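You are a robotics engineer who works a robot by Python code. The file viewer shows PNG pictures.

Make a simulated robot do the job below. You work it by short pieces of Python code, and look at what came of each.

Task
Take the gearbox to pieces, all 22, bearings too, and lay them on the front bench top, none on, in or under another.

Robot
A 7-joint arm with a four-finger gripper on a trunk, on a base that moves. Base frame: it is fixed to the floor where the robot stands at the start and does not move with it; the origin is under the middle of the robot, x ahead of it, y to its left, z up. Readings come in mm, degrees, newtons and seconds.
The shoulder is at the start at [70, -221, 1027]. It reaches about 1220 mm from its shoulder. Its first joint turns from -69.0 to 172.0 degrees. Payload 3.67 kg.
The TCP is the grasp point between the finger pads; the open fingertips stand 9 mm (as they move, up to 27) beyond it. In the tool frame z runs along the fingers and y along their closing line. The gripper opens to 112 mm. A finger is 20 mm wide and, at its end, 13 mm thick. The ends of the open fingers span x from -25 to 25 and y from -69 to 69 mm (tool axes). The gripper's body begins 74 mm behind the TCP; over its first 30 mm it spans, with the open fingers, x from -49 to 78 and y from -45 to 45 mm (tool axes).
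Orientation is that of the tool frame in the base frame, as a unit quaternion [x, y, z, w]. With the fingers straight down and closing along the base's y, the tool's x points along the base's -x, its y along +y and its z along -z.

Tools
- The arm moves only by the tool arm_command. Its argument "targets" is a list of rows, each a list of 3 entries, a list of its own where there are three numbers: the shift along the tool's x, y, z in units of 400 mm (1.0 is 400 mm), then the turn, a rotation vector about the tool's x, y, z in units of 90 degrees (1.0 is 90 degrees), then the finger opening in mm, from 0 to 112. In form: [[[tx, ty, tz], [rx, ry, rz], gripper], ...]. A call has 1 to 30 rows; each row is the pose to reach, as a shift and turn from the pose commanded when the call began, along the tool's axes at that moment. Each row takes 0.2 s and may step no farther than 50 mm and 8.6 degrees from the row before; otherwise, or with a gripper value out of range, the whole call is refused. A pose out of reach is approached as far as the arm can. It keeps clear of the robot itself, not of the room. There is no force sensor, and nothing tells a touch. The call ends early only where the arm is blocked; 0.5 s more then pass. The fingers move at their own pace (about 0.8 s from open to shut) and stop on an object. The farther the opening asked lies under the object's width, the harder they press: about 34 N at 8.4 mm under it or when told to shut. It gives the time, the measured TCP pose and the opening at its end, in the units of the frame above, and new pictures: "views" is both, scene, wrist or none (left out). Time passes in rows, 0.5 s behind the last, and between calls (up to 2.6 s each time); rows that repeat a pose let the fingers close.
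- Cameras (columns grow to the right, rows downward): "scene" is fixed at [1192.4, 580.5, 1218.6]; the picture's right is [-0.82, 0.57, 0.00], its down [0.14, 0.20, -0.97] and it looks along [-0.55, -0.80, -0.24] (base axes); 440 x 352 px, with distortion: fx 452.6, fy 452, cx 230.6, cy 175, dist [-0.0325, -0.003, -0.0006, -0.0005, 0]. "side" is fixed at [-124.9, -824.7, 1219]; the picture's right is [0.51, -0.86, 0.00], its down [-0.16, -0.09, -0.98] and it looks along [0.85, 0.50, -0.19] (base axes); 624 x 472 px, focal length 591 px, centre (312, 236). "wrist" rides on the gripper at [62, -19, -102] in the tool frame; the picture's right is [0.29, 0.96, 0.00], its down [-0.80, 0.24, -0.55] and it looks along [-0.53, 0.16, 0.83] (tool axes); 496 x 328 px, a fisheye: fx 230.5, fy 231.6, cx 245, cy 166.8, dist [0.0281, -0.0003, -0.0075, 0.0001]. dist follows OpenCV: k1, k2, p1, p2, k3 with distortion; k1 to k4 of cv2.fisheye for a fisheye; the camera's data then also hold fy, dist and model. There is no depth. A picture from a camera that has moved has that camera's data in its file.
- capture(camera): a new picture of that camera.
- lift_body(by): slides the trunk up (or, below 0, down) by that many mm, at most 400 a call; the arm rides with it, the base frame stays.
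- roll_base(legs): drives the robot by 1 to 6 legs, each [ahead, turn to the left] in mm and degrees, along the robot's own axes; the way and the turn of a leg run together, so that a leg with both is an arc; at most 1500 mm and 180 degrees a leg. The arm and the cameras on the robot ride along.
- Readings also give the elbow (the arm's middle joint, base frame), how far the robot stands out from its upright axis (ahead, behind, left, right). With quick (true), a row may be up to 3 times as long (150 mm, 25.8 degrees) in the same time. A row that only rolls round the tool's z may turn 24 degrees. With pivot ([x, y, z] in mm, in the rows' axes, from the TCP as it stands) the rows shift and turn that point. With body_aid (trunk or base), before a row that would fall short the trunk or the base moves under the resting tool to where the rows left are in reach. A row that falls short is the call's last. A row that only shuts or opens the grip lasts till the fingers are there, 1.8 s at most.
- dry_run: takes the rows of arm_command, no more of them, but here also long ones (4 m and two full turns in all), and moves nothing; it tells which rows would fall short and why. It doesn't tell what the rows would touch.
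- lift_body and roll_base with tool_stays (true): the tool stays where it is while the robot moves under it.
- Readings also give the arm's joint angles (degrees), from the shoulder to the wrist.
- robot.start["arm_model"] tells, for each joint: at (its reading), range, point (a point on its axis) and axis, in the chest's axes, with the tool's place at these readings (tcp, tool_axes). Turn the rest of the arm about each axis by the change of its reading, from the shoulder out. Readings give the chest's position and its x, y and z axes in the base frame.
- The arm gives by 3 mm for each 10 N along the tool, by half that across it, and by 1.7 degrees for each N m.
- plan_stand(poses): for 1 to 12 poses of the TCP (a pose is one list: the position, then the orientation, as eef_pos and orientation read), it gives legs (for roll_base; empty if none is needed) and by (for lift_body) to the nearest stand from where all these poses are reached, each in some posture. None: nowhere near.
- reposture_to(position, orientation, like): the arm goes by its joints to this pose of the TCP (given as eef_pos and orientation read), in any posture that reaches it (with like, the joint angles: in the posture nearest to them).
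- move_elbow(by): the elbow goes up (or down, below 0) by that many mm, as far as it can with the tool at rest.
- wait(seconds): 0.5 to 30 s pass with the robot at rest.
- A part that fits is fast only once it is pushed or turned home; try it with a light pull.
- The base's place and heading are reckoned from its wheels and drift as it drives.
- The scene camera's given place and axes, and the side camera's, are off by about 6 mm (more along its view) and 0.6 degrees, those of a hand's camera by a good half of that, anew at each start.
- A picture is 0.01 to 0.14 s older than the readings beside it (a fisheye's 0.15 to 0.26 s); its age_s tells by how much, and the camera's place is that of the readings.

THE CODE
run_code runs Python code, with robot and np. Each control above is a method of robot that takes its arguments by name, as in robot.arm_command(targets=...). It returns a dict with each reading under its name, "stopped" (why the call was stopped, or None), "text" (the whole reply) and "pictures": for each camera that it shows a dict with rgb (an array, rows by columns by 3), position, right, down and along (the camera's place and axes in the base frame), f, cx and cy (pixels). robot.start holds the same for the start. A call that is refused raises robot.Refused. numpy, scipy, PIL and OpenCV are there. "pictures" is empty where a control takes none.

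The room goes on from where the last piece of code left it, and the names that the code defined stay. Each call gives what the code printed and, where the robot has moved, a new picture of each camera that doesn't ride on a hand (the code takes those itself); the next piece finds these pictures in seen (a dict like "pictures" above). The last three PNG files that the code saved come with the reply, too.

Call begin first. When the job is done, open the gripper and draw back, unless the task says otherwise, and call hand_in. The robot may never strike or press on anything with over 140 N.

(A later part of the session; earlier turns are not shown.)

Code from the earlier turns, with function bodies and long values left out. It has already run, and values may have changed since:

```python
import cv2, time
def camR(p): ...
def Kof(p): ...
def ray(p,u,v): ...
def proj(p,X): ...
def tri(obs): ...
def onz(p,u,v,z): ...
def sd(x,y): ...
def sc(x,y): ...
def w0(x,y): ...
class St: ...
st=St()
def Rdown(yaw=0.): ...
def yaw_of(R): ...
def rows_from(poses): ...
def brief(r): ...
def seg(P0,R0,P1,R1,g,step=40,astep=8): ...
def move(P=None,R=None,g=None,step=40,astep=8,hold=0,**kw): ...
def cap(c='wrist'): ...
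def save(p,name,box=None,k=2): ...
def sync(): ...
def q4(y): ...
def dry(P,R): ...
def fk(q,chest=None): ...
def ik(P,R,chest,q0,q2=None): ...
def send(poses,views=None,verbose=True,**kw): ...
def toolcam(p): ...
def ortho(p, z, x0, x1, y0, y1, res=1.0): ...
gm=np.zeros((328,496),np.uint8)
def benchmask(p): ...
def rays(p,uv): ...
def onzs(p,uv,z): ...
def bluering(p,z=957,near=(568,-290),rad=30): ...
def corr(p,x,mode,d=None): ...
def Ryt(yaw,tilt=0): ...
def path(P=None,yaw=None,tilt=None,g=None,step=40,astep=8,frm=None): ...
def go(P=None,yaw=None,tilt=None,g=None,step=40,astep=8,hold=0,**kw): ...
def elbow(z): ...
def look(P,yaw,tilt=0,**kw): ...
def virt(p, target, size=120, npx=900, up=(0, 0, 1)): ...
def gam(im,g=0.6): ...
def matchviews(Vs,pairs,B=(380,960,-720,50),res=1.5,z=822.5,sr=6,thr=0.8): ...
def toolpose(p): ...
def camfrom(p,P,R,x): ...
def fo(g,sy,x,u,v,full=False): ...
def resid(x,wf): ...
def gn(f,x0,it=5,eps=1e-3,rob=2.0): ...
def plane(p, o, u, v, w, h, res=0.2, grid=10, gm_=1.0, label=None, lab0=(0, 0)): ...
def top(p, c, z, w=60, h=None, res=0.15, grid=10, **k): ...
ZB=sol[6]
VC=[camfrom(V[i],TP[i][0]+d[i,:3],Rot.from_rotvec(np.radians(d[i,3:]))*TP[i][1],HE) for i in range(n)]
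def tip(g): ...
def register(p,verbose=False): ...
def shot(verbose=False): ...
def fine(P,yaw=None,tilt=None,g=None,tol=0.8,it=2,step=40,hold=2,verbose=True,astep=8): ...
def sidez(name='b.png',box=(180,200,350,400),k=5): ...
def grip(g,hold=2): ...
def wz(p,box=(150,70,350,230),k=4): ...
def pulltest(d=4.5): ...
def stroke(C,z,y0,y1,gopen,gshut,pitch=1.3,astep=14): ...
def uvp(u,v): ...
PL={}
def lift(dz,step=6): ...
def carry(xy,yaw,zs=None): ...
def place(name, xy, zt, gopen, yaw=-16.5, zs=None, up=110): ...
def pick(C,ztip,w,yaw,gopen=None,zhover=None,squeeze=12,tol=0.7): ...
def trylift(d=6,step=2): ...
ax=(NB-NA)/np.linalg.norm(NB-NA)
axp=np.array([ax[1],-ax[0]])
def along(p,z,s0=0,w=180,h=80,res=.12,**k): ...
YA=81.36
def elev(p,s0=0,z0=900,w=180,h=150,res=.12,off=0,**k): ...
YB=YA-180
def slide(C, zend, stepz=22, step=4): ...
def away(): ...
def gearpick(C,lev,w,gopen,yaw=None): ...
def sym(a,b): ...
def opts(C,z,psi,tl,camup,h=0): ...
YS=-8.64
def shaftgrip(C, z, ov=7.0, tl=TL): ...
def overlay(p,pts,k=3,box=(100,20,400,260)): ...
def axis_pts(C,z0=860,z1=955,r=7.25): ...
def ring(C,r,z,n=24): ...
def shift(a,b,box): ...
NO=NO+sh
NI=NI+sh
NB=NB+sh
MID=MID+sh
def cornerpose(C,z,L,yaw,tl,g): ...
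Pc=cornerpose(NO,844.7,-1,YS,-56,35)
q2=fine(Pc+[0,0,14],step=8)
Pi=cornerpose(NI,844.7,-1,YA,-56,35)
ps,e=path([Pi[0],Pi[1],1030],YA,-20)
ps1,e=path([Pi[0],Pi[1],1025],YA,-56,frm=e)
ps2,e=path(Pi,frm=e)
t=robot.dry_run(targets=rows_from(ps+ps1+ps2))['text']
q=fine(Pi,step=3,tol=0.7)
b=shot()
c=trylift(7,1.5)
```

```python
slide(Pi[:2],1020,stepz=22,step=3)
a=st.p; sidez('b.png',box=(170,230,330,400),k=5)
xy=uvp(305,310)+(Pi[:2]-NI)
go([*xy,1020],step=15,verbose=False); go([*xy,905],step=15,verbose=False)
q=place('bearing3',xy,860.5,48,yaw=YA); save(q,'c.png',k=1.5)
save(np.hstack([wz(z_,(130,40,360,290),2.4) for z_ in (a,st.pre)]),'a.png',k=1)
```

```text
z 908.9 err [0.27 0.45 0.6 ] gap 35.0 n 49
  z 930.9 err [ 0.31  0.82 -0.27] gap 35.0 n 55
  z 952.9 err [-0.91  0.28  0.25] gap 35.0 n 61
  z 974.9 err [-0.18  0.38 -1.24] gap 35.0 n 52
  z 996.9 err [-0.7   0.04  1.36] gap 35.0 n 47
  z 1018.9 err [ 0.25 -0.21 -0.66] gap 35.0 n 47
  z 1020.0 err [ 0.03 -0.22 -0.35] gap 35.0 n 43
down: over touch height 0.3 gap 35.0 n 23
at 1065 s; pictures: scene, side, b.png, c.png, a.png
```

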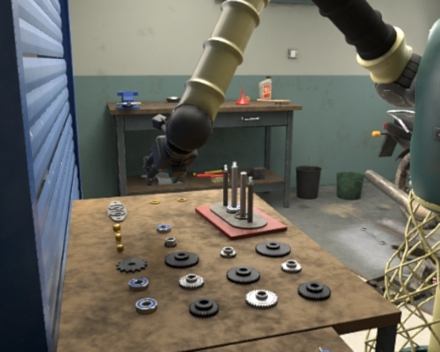

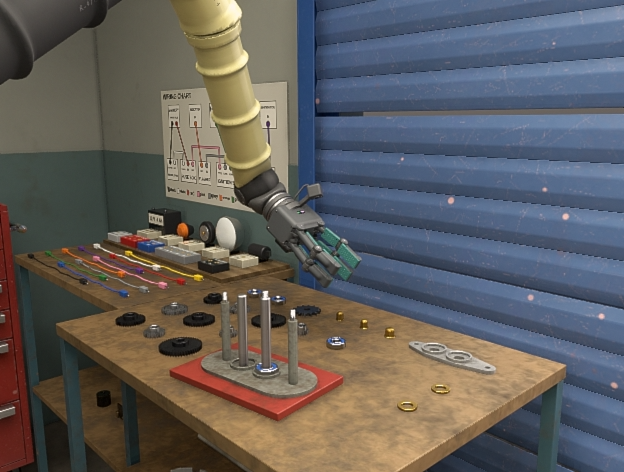

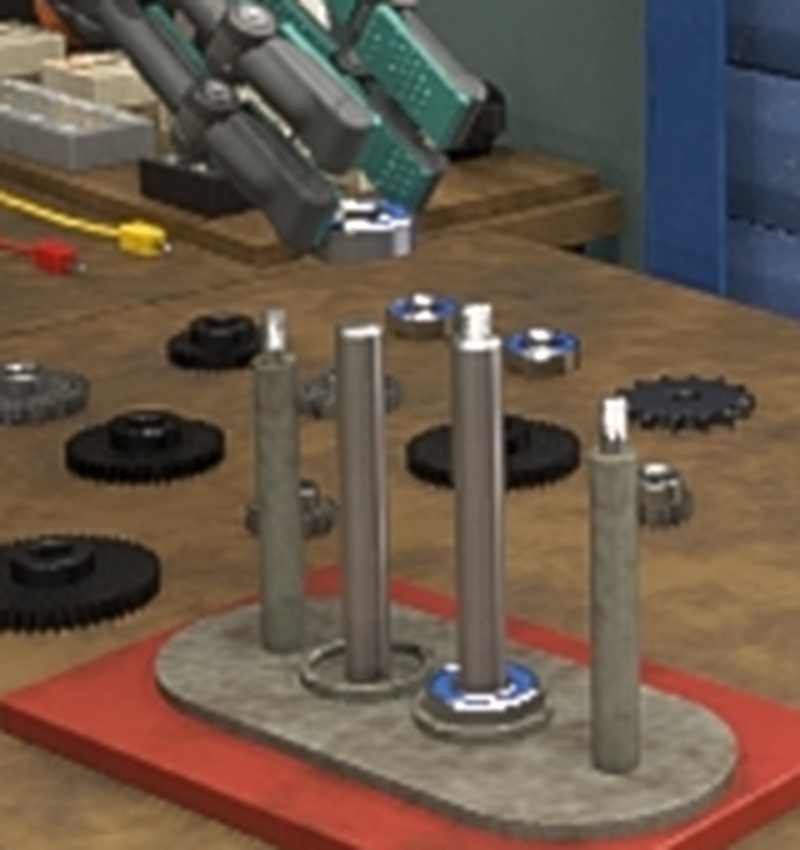

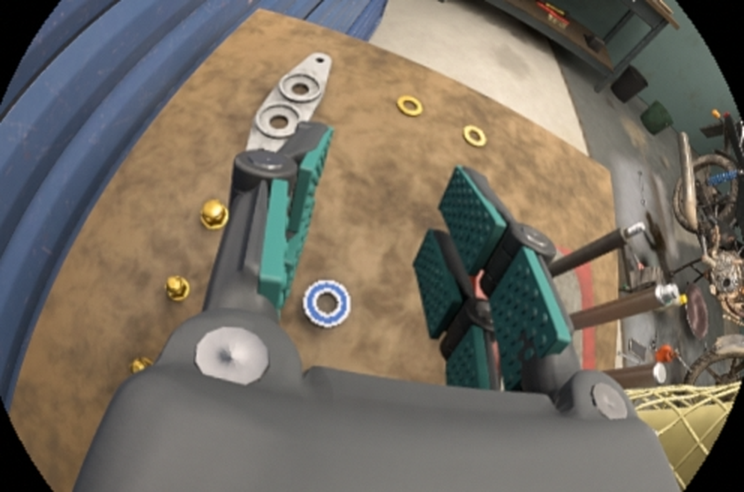

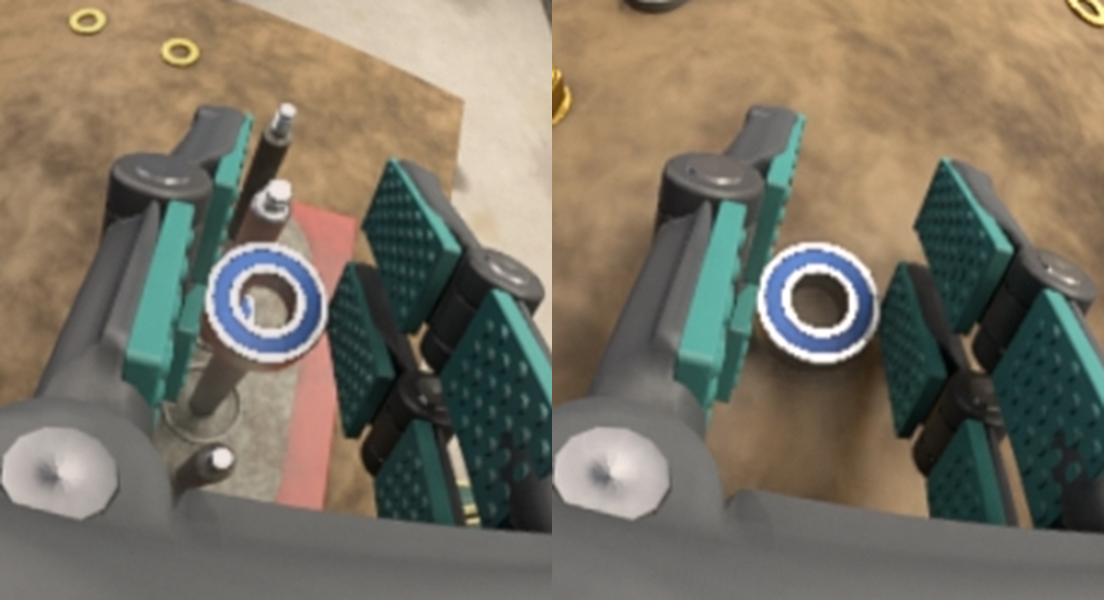

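```python
go([st.pos[0],st.pos[1],1030],YA,-15,g=42,verbose=False)
go([640,-335,1035],YS,-15,verbose=False); print(st.last['elbow'],st.last['joint angles'])
ps,e=path([Pc[0],Pc[1],1025],YS,-56); ps2,e=path(Pc,frm=e); t=robot.dry_run(targets=rows_from(ps+ps2))['text']; print(t); assert 'every' in t
fine([Pc[0],Pc[1],1025],YS,-56,it=1)
q0=fine(Pc+[0,0,70],step=10,it=1)
q1=fine(Pc+[0,0,14],step=8)
q=fine(Pc,step=3,tol=0.7); st.a=q; print(st.last['joint angles'])
grip(22); b=shot(); print(b['P']-Pc); st.b=b
c=trylift(7,1.5); print((c['R']*st.b['R'].inv()).as_rotvec(degrees=True))
save(np.hstack([overlay(z_,ring(NO,17.5,850),2.4,(130,40,360,290)) for z_ in (q,b,c)]),'a.png',k=1); sidez('b.png',box=(170,260,330,400),k=6)
```

```text
[347.0, -416.8, 1565.6] [149.7, 22.7, 4.2, 108.9, -24.9, -58.4, 20.3]
every row is in reach
  fine [-0.02 -0.44  1.13] n 0 rot [ 0.05 -0.03  0.16] gap 41.8
  fine [-0.22 -0.3  -0.76] n 0 rot [0.   0.   0.13] gap 41.8
  fine [-0.75  0.36  0.38] n 0 rot [-0.05 -0.02  0.17] gap 41.8
  fine [ 1.28  0.75 -2.17] n 6 rot [-0.02 -0.    0.13] gap 41.8
  fine [ 1.06  0.43 -0.36] n 6 rot [ 0.09 -0.11  0.17] gap 41.8
  fine [ 0.07 -0.26  0.48] n 7 rot [ 0.   -0.03  0.2 ] gap 41.8
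  fine [-0.91 -1.73 -0.3 ] n 6 rot [ 0.12 -0.06  0.23] gap 41.8
  fine [-0.28  0.14  0.63] n 6 rot [-0.01 -0.11  0.3 ] gap 41.8
[123.0, 22.9, 6.5, 96.4, -16.0, -84.3, 12.7]
t=1080.4 pos=[575.5, -336.5, 880.2] err=[-1.3 -0.2  0.3] rerr=[-0.1  0.   0.1] yaw=-8.5 gap=34.8 q=[122.9, 22.8, 6.5, 96.3, -16.0, -84.4, 12.7] stop=None
[ 0.34 -0.43  0.52]
lift 7 rise 6.5 [ 577.41 -336.2   886.88] gap 34.8
[ 0.02 -0.06 -0.07]
at 1082 s; pictures: scene, side, a.png, b.png
```

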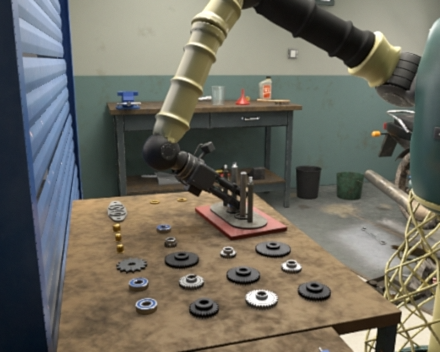

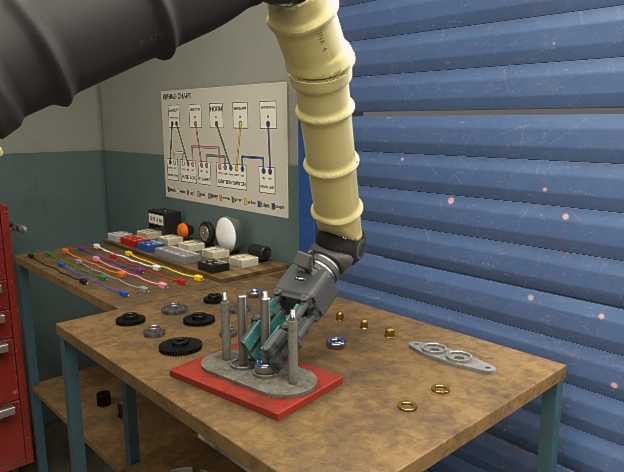

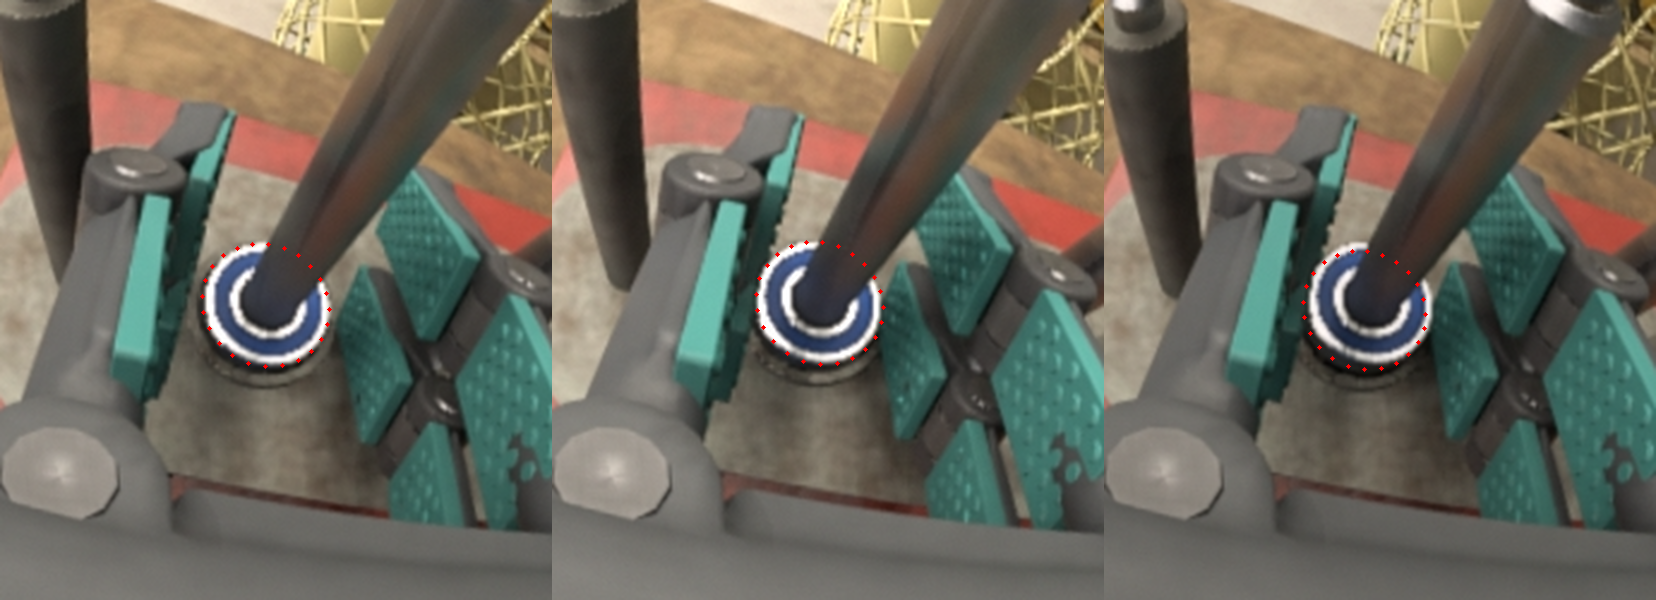

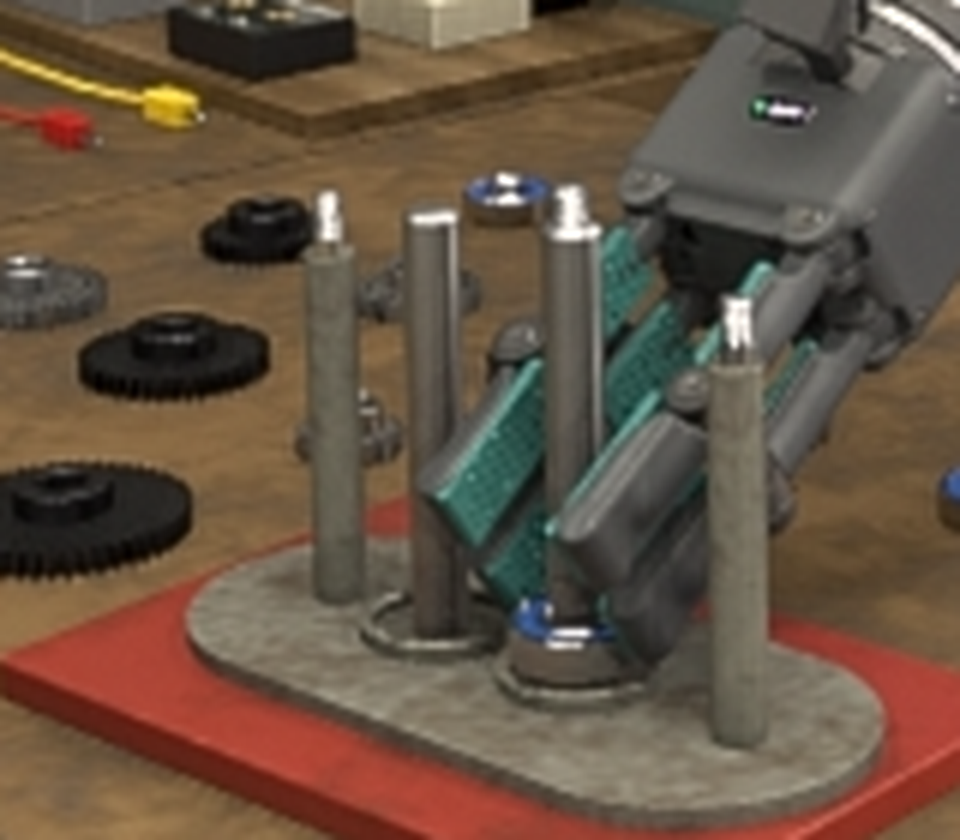

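```python
slide(Pc[:2],1022,stepz=23,step=3)
a=st.p; sidez('b.png',box=(170,230,330,400),k=5)
xy=uvp(205,305)+(Pi[:2]-NI)
ps,e=path([640,-380,1030],YA,step=15,astep=5); ps2,e=path([*xy,1020],frm=e); ps3,e=path([*xy,860],frm=e)
t=robot.dry_run(targets=rows_from(ps+ps2+ps3))['text']; print(t); assert 'every' in t
go([640,-380,1030],YA,step=15,astep=5,verbose=False)
go([*xy,1020],step=15,verbose=False); go([*xy,905],step=15,verbose=False)
q=place('bearing4',xy,860.5,48,yaw=YA); save(q,'c.png',k=1.5)
save(np.hstack([wz(z_,(130,40,360,290),2.4) for z_ in (a,st.pre)]),'a.png',k=1)
```

```text
z 909.9 err [ 0.48 -0.37 -0.31] gap 34.8 n 3
  z 932.9 err [-0.99 -0.39  0.88] gap 34.8 n 1
  z 955.9 err [ 0.57 -1.57  1.26] gap 34.8 n 1
  z 978.9 err [0.13 0.08 1.19] gap 34.8 n 0
  z 1001.9 err [-1.89  0.67  2.84] gap 34.8 n 0
  z 1022.0 err [0.02 2.08 0.79] gap 34.8 n 1
every row is in reach
down: over touch height 0.1 gap 34.8 n 11
at 1109 s; pictures: scene, side, b.png, c.png, a.png
```

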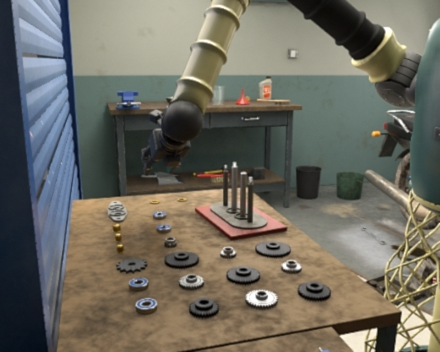

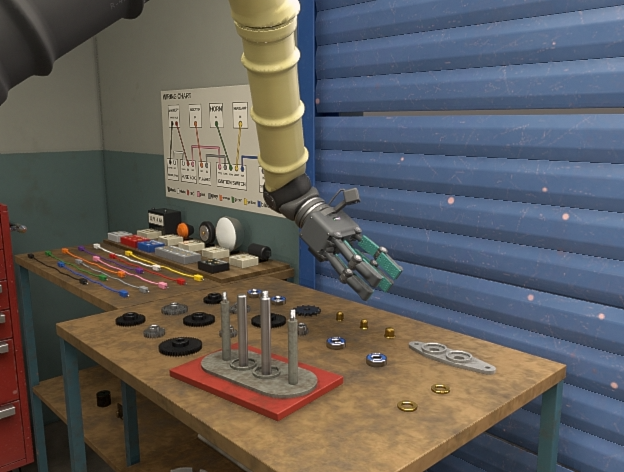

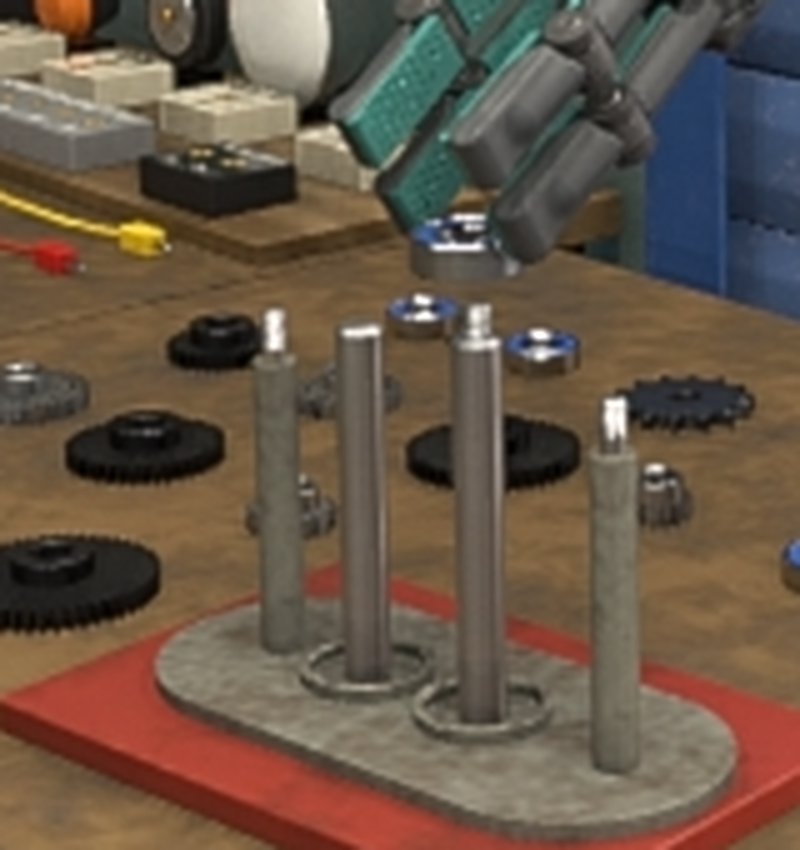

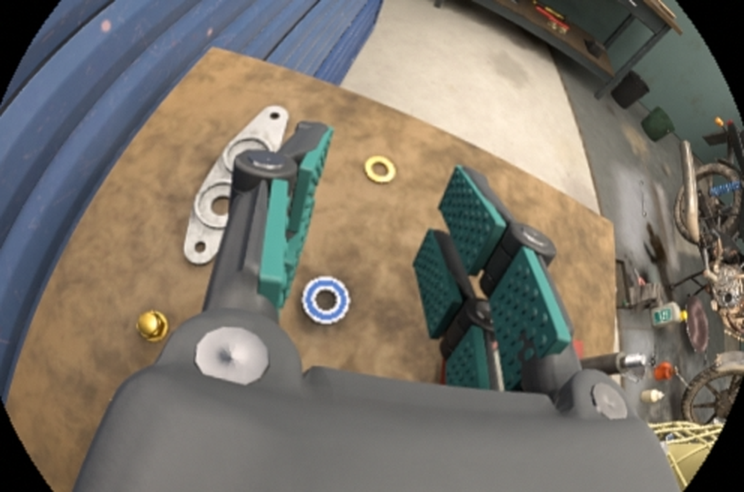

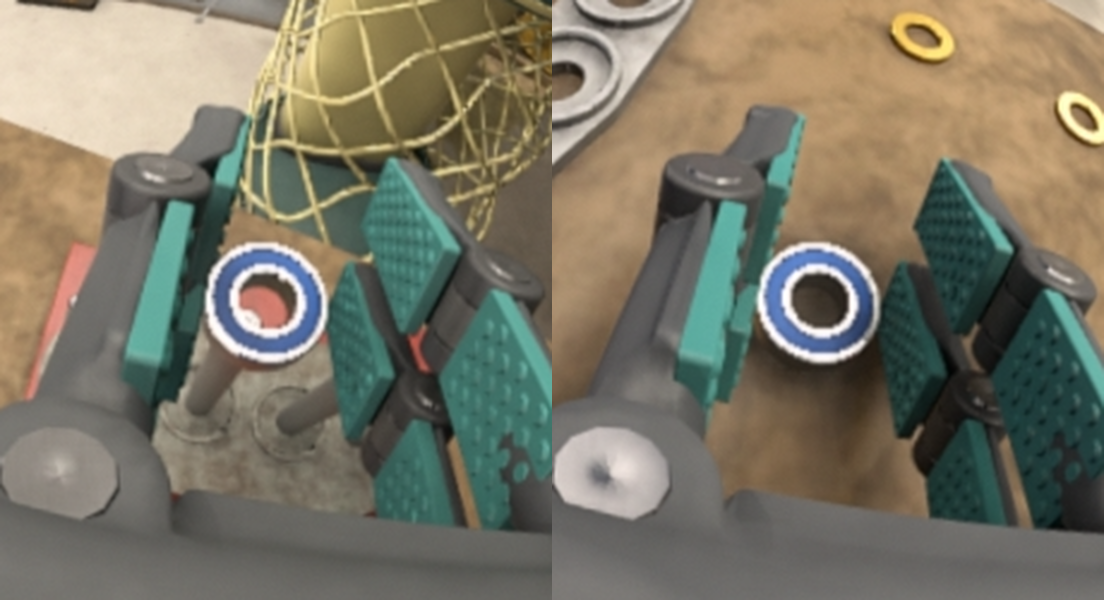

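```python
go([st.pos[0],st.pos[1],1035],YA,0,g=112,verbose=False)
go([640,-340,1045],0,verbose=False)
n1=fine([600,-380,1060],0,it=0); n2=fine([560,-320,1045],0,it=0); n3=fine([580,-360,1045],-45,it=0); n4=fine([620,-310,1020],YS,it=0)
def cmp(a,b,c,z,w=26):
    A=cv2.cvtColor(top(a,c,z,w+10,res=.25,grid=0),cv2.COLOR_RGB2Lab)[...,1].astype(np.float32);Bm=cv2.cvtColor(top(b,c,z,w+10,res=.25,grid=0),cv2.COLOR_RGB2Lab)[...,1].astype(np.float32)
    Wm=np.array([[1,0,20],[0,1,20]],np.float32)
    try: cc,Wm=cv2.findTransformECC(A[20:-20,20:-20],Bm,Wm,cv2.MOTION_TRANSLATION,(3,100,1e-5),None,3)
    except Exception as e_: return None
    return np.round([(Wm[0,2]-20)*.25,-(Wm[1,2]-20)*.25,cc],2)
save(np.hstack([top(z_,(570,-318),832,190,280,res=.3,grid=20) for z_ in (VC[1],n2)]),'a.png',k=1)
RC={'farR':MID-113*ax+70*axp,'farL':MID+113*ax+70*axp,'nearL':MID+113*ax-70*axp,'nearR':MID-113*ax-70*axp}
for k_,c_ in RC.items(): print(k_,[cmp(a_,b_,c_,832) for a_,b_ in ((VC[0],n1),(VC[1],n2),(VC[8],n3))])
save(np.vstack([along(n4,839.5,res=.16,w=240,h=110,gm_=.8),along(n2,839.5,res=.16,w=240,h=110,gm_=.8)]),'b.png',k=1)
```

```text
fine [-0.74 -0.68  2.19] n 108 rot [-0.15 -0.16  0.32] gap 111.6
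  fine [-0.21 -1.57  0.95] n 78 rot [-0.28 -0.23  0.28] gap 111.6
  fine [ 1.02 -0.41 -0.23] n 88 rot [ 0.25 -0.01  0.36] gap 111.6
  fine [-0.83 -1.63  0.21] n 91 rot [-0.31  0.12  0.22] gap 111.6
farR [array([ 0.01, -0.56,  1.  ]), array([-0.12, -1.46,  0.99]), array([-0.47, -0.55,  1.  ])]
farL [array([-0.02, -0.53,  1.  ]), array([-2.33, -1.35,  0.64]), array([-0.05, -0.36,  1.  ])]
nearL [array([ 0.02, -0.64,  1.  ]), array([-0.02, -0.48,  1.  ]), None]
nearR [None, array([-0.6 , -0.55,  1.  ]), array([ 0.19, -0.48,  1.  ])]
at 1121 s; pictures: scene, side, a.png, b.png
```

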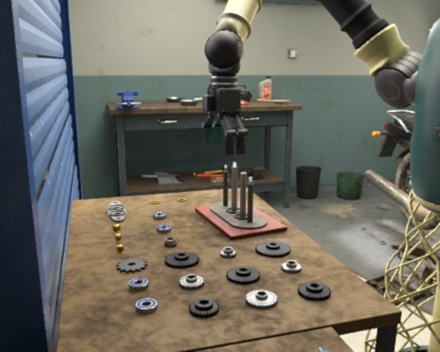

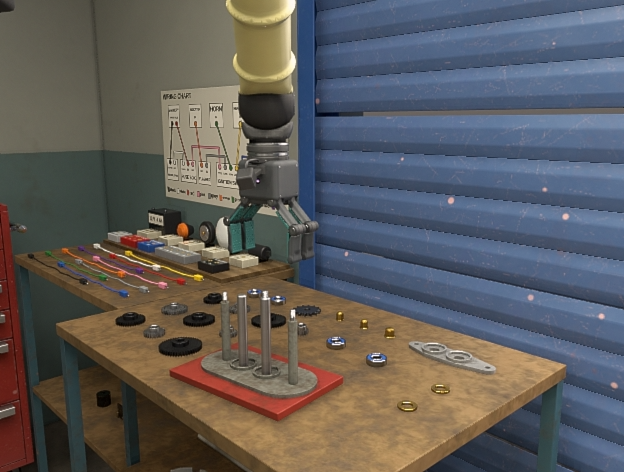

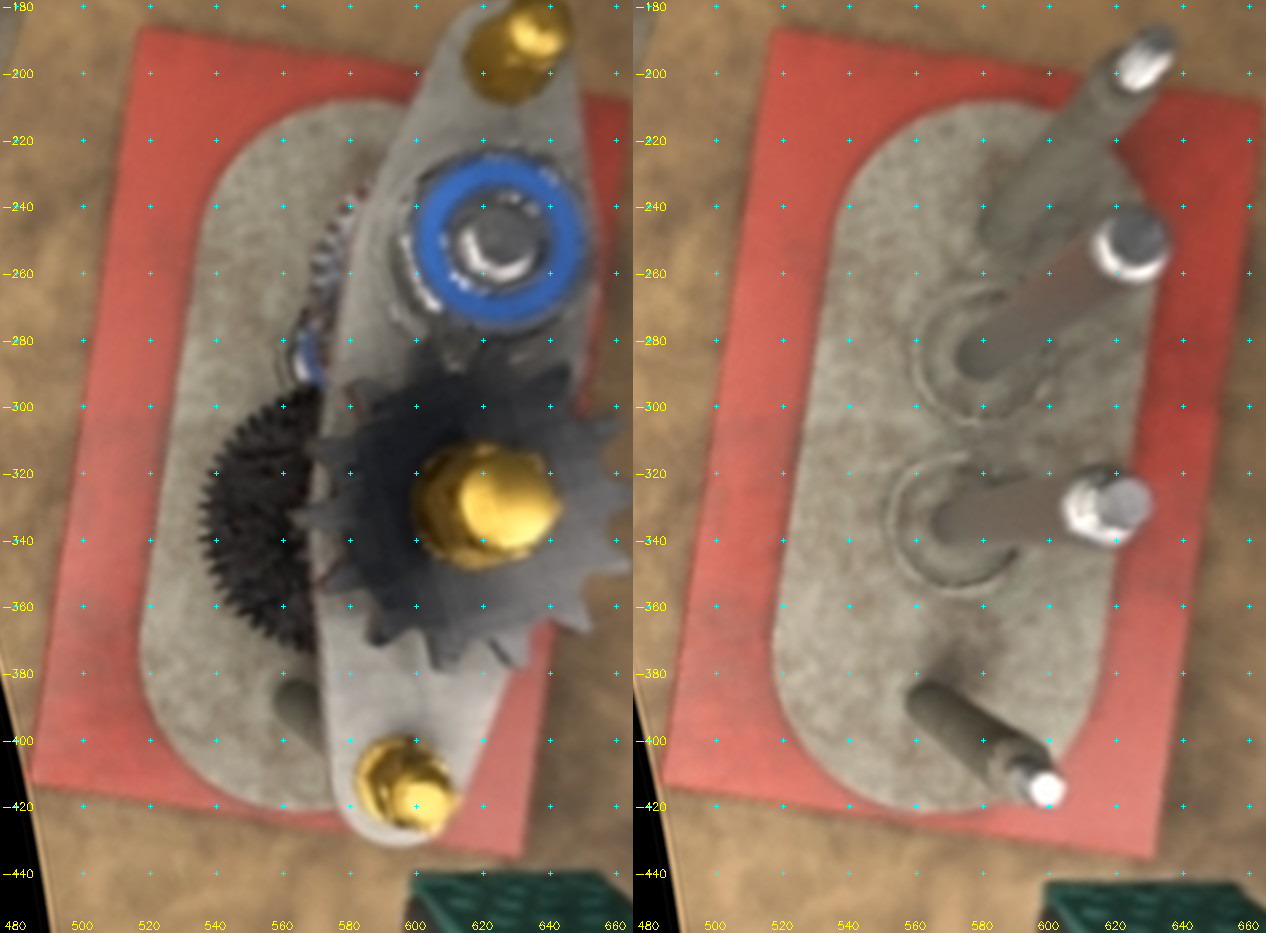

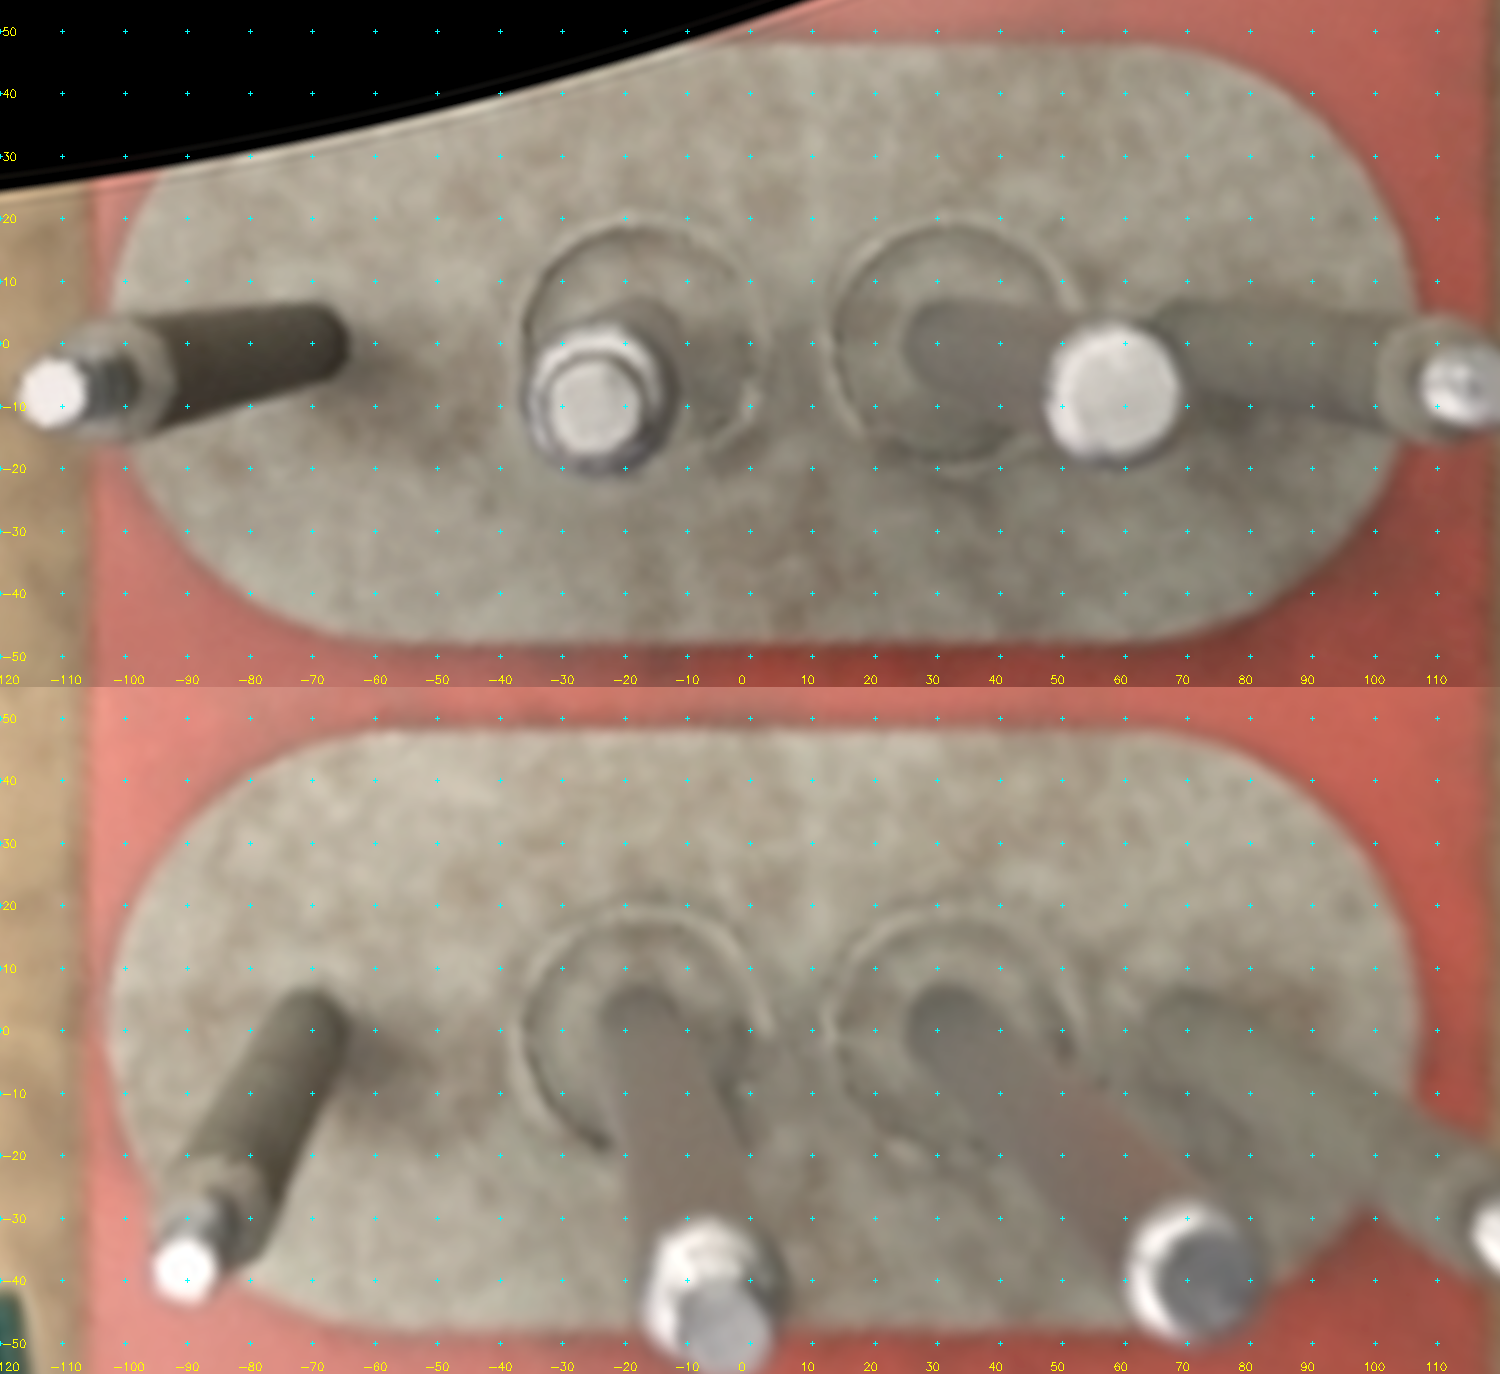

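```python
go([*NI,1035],YS,g=26,verbose=False); go(yaw=YB,astep=16,verbose=False)
for C in (NI,NO):
    go([*C,1030],verbose=False)
    pick(C,934,10.5,YB,gopen=26,zhover=1010,tol=0.6)
    c=trylift(5.5,2)
    assert c['P'][2]-st.zg<2.5
    go(st.pos-[0,0,5.5],step=3,hold=1,verbose=False); go(g=28,hold=1,verbose=False); go([*C,1030],step=12,verbose=False)
go(yaw=-16.5,astep=16,g=112,verbose=False)
Z=[]
for u,v in [(110,300),(110,420),(270,380),(400,400),(560,400),(660,330),(660,200),(560,170),(480,260)]:
    go([*uvp(u,v),1000 if len(Z) else 1030],hold=2,verbose=False); Z.append(shot())
tiles=[]
for k_,xy in PL.items():
    if k_ in('out5',): xy=xy+axp*5.6
    if k_ in('bearing3','bearing4'): xy=xy-(Pi[:2]-NI)
    def score(z_):
        uv=proj(z_,[[*(xy+d_),ZB+8] for d_ in ([0,0],[30,0],[-30,0],[0,30],[0,-30])])
        ok=all(4<a<492 and 4<b<324 and gm[int(b),int(a)]==0 for a,b in uv)
        return np.linalg.norm(z_['position'][:2]-xy)+(0 if ok else 1000)
    z_=min(Z,key=score); tiles.append(top(z_,xy,ZB+8,90,res=.33,grid=0,gm_=.75,label=k_))
while len(tiles)%6: tiles.append(tiles[0]*0)
save(np.vstack([np.hstack(tiles[i:i+6]) for i in range(0,len(tiles),6)]),'a.png',k=1); print(len(PL))
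```

```text
at [ 576.96 -286.59  960.07] err [-0.39 -0.04 -0.06] n 22
closed gap 10.5 [ 577.44 -286.55  960.01]
lift 5.5 rise 0.1 [ 577.29 -286.86  960.11] gap 10.5
at [ 570.44 -335.53  960.56] err [ 0.49 -0.28  0.43] n 32
closed gap 10.2 [ 570.07 -335.45  960.46]
lift 5.5 rise -0.1 [ 570.04 -335.46  960.4 ] gap 10.2
21
at 1162 s; pictures: scene, side, a.png
```

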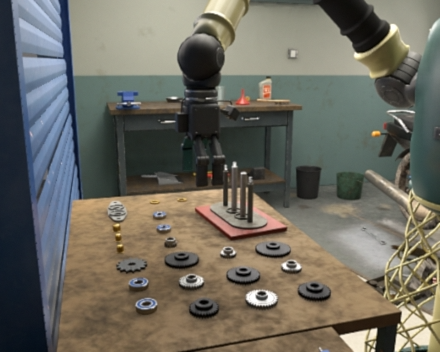

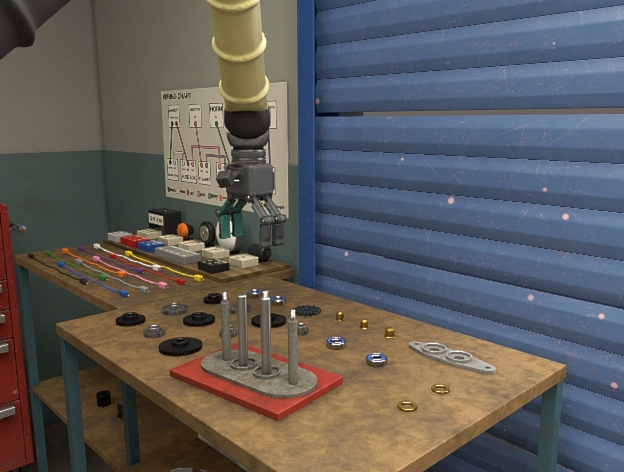

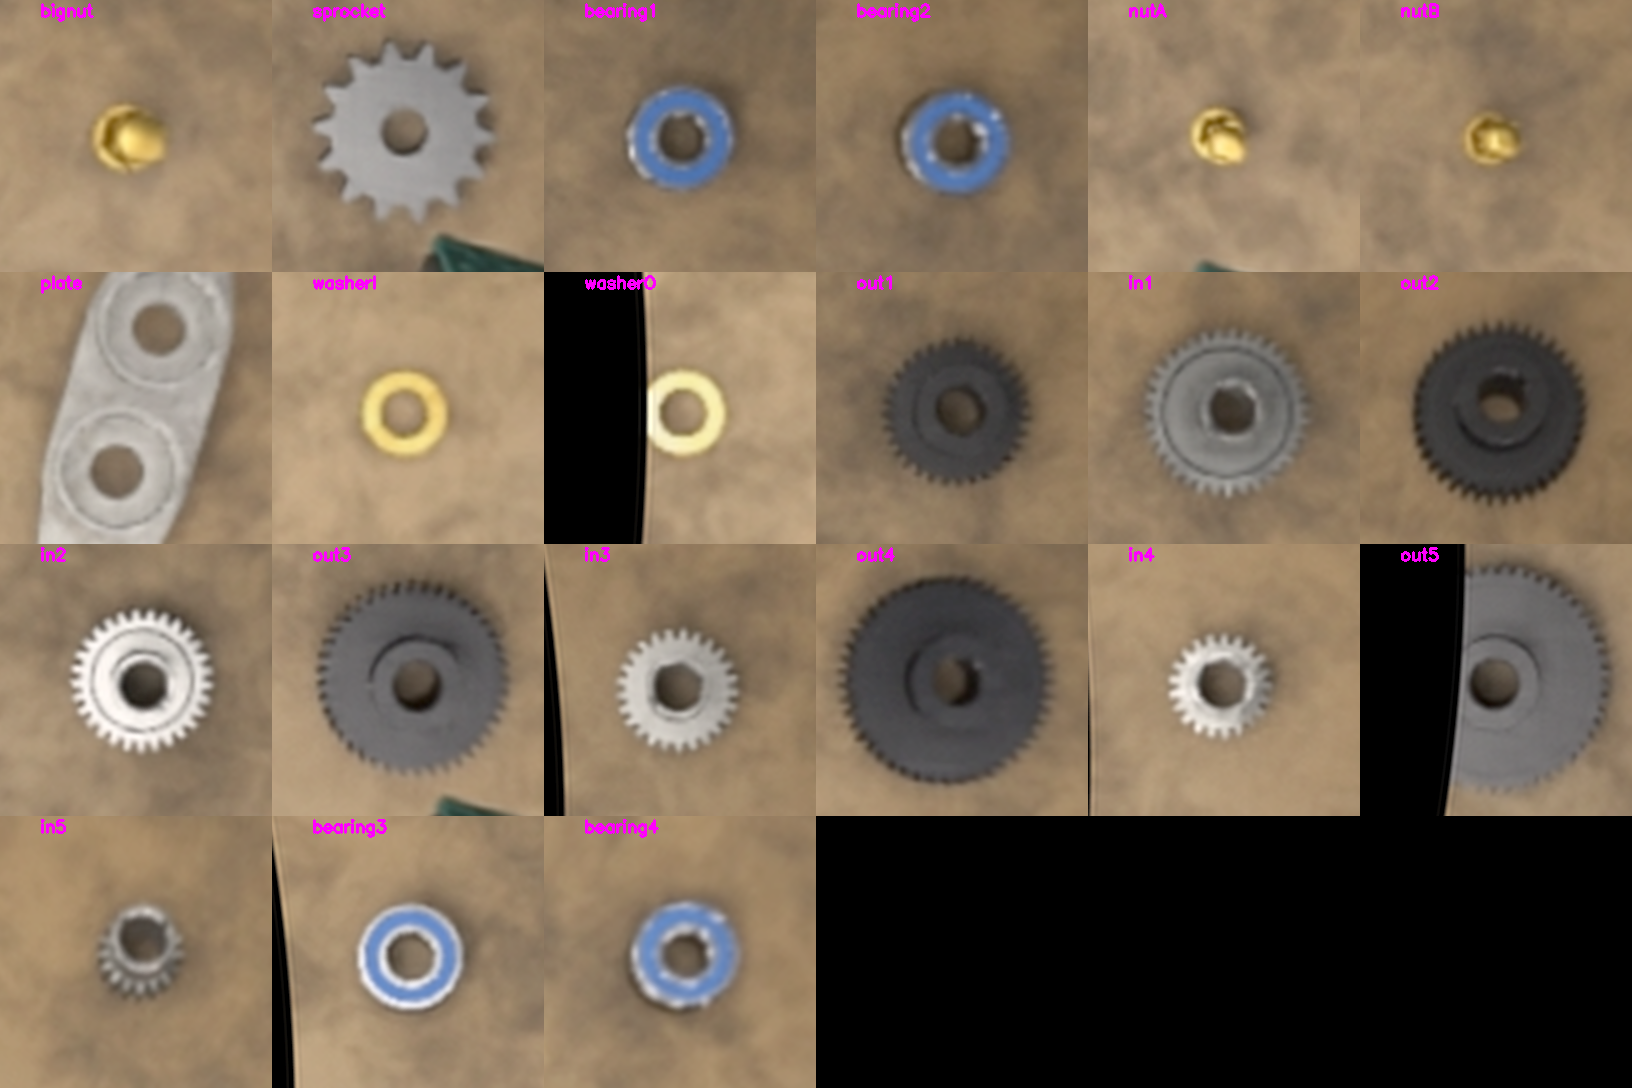

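```python
go([700,-300,1120],0,verbose=False); go([620,-560,1220],0,hold=2)
r=robot.wait(seconds=3); st.last=r; print(brief(r))
p=cap('side'); save(p,'a.png',(100,270,520,430),4)
p=cap('scene'); save(p,'b.png',(60,150,400,350),4)
save(cap(),'c.png',k=2)
```

```text
t=1167.1 pos=[619.7, -561.9, 1218.5] err=[-0.3 -1.9 -1.5] rerr=[-0.2 -0.1  0. ] yaw=-0.0 gap=111.9 q=[169.7, 61.5, 17.5, 100.1, -61.6, -90.2, 17.3] stop=None
t=1170.1 pos=[619.1, -565.4, 1217.0] err=[-0.9 -5.4 -3. ] rerr=[-0.1 -0.2 -0.1] yaw=-0.1 gap=111.9 q=[169.7, 61.6, 17.4, 100.1, -61.7, -90.2, 17.2] stop=None
at 1170 s; pictures: scene, side, a.png, b.png, c.png
```

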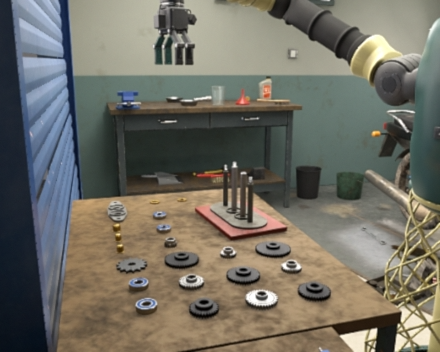

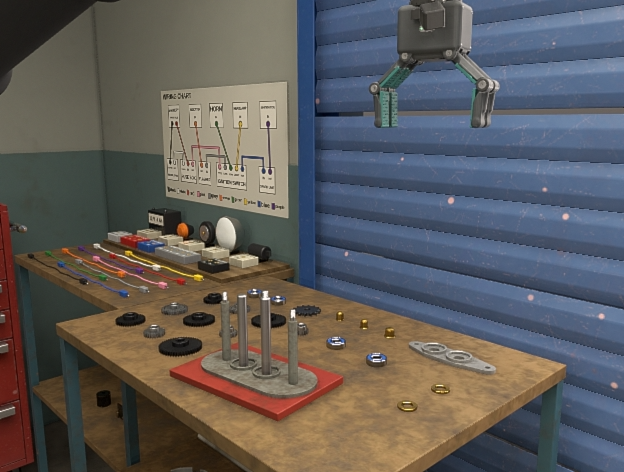

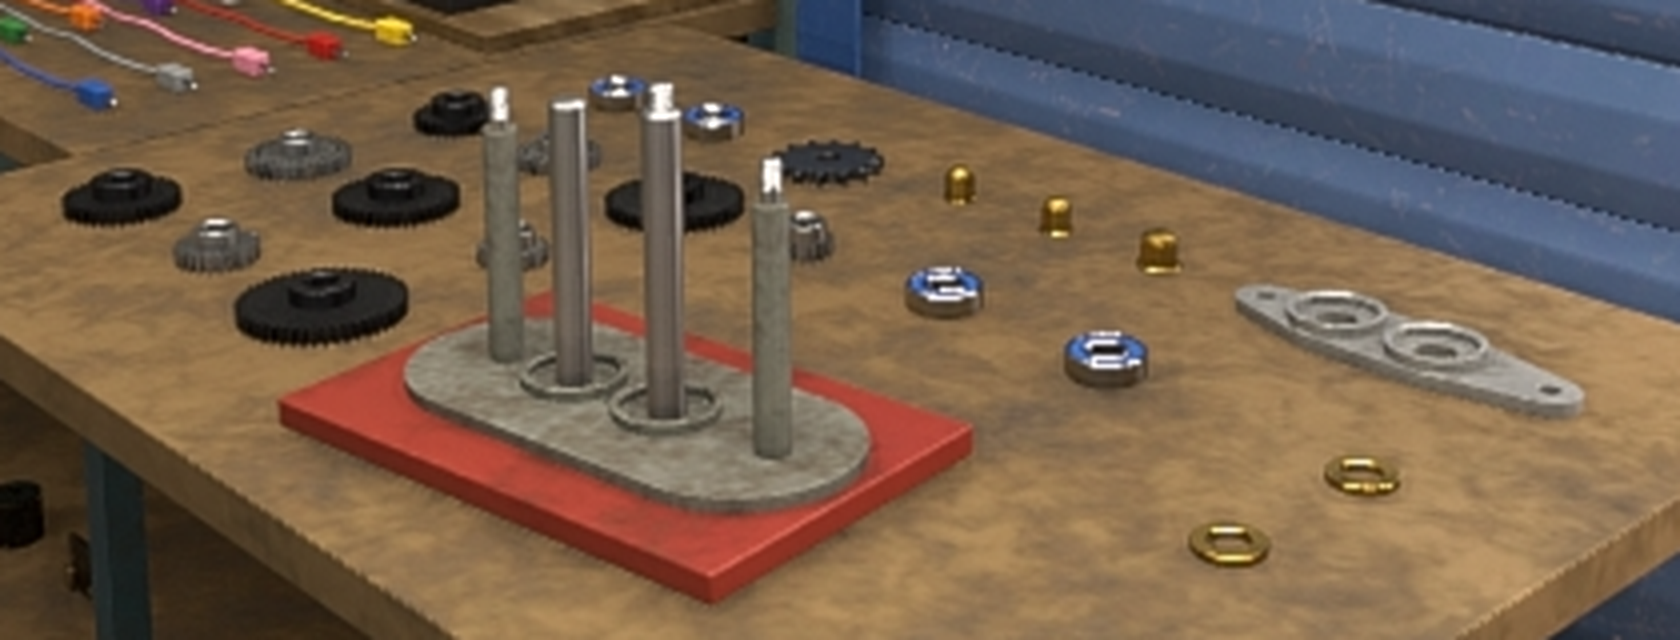

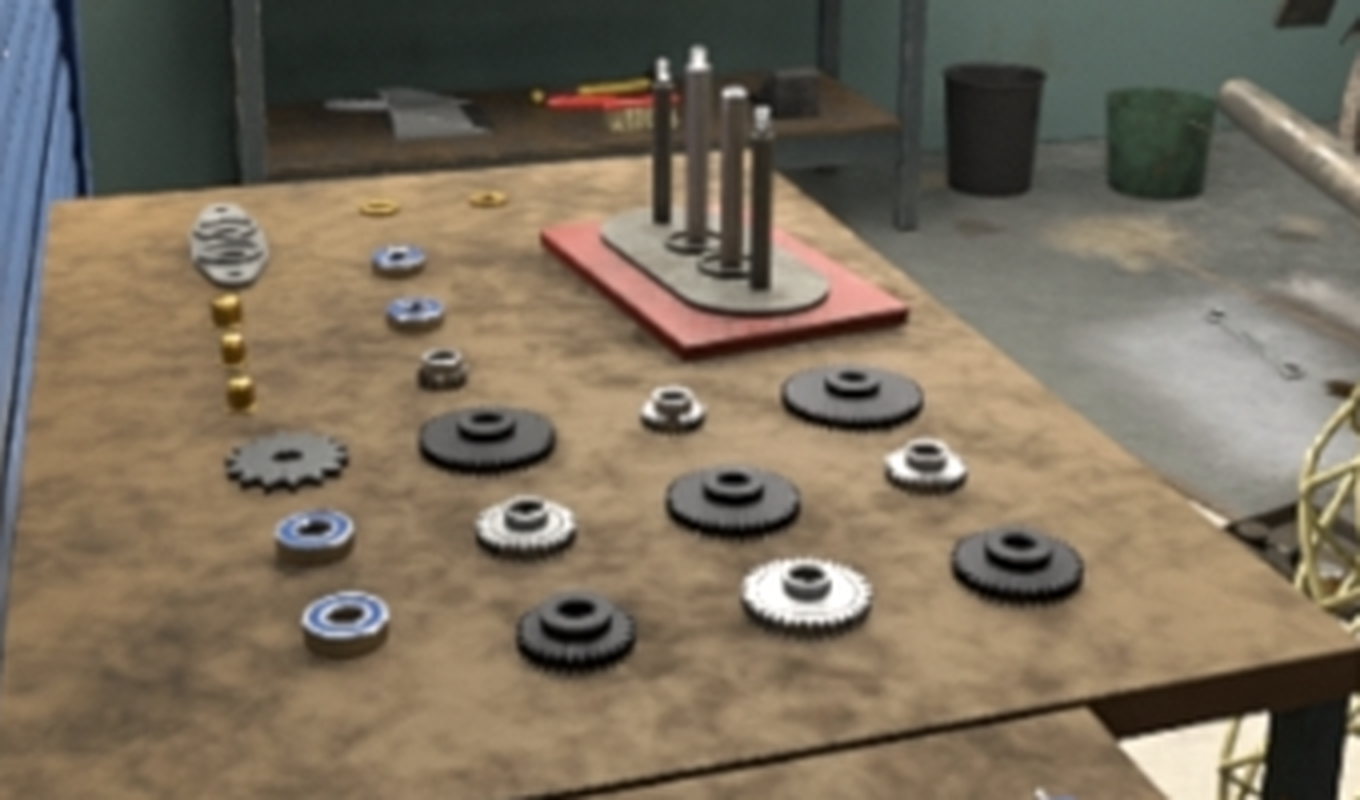

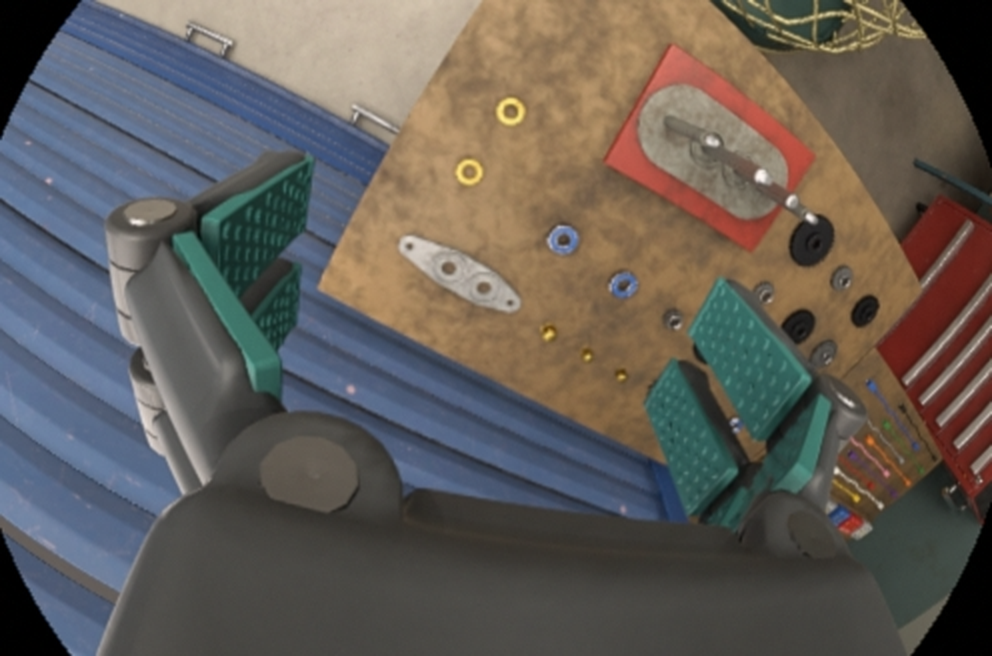

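Request:
hand_in()

```text
Handed in.
```

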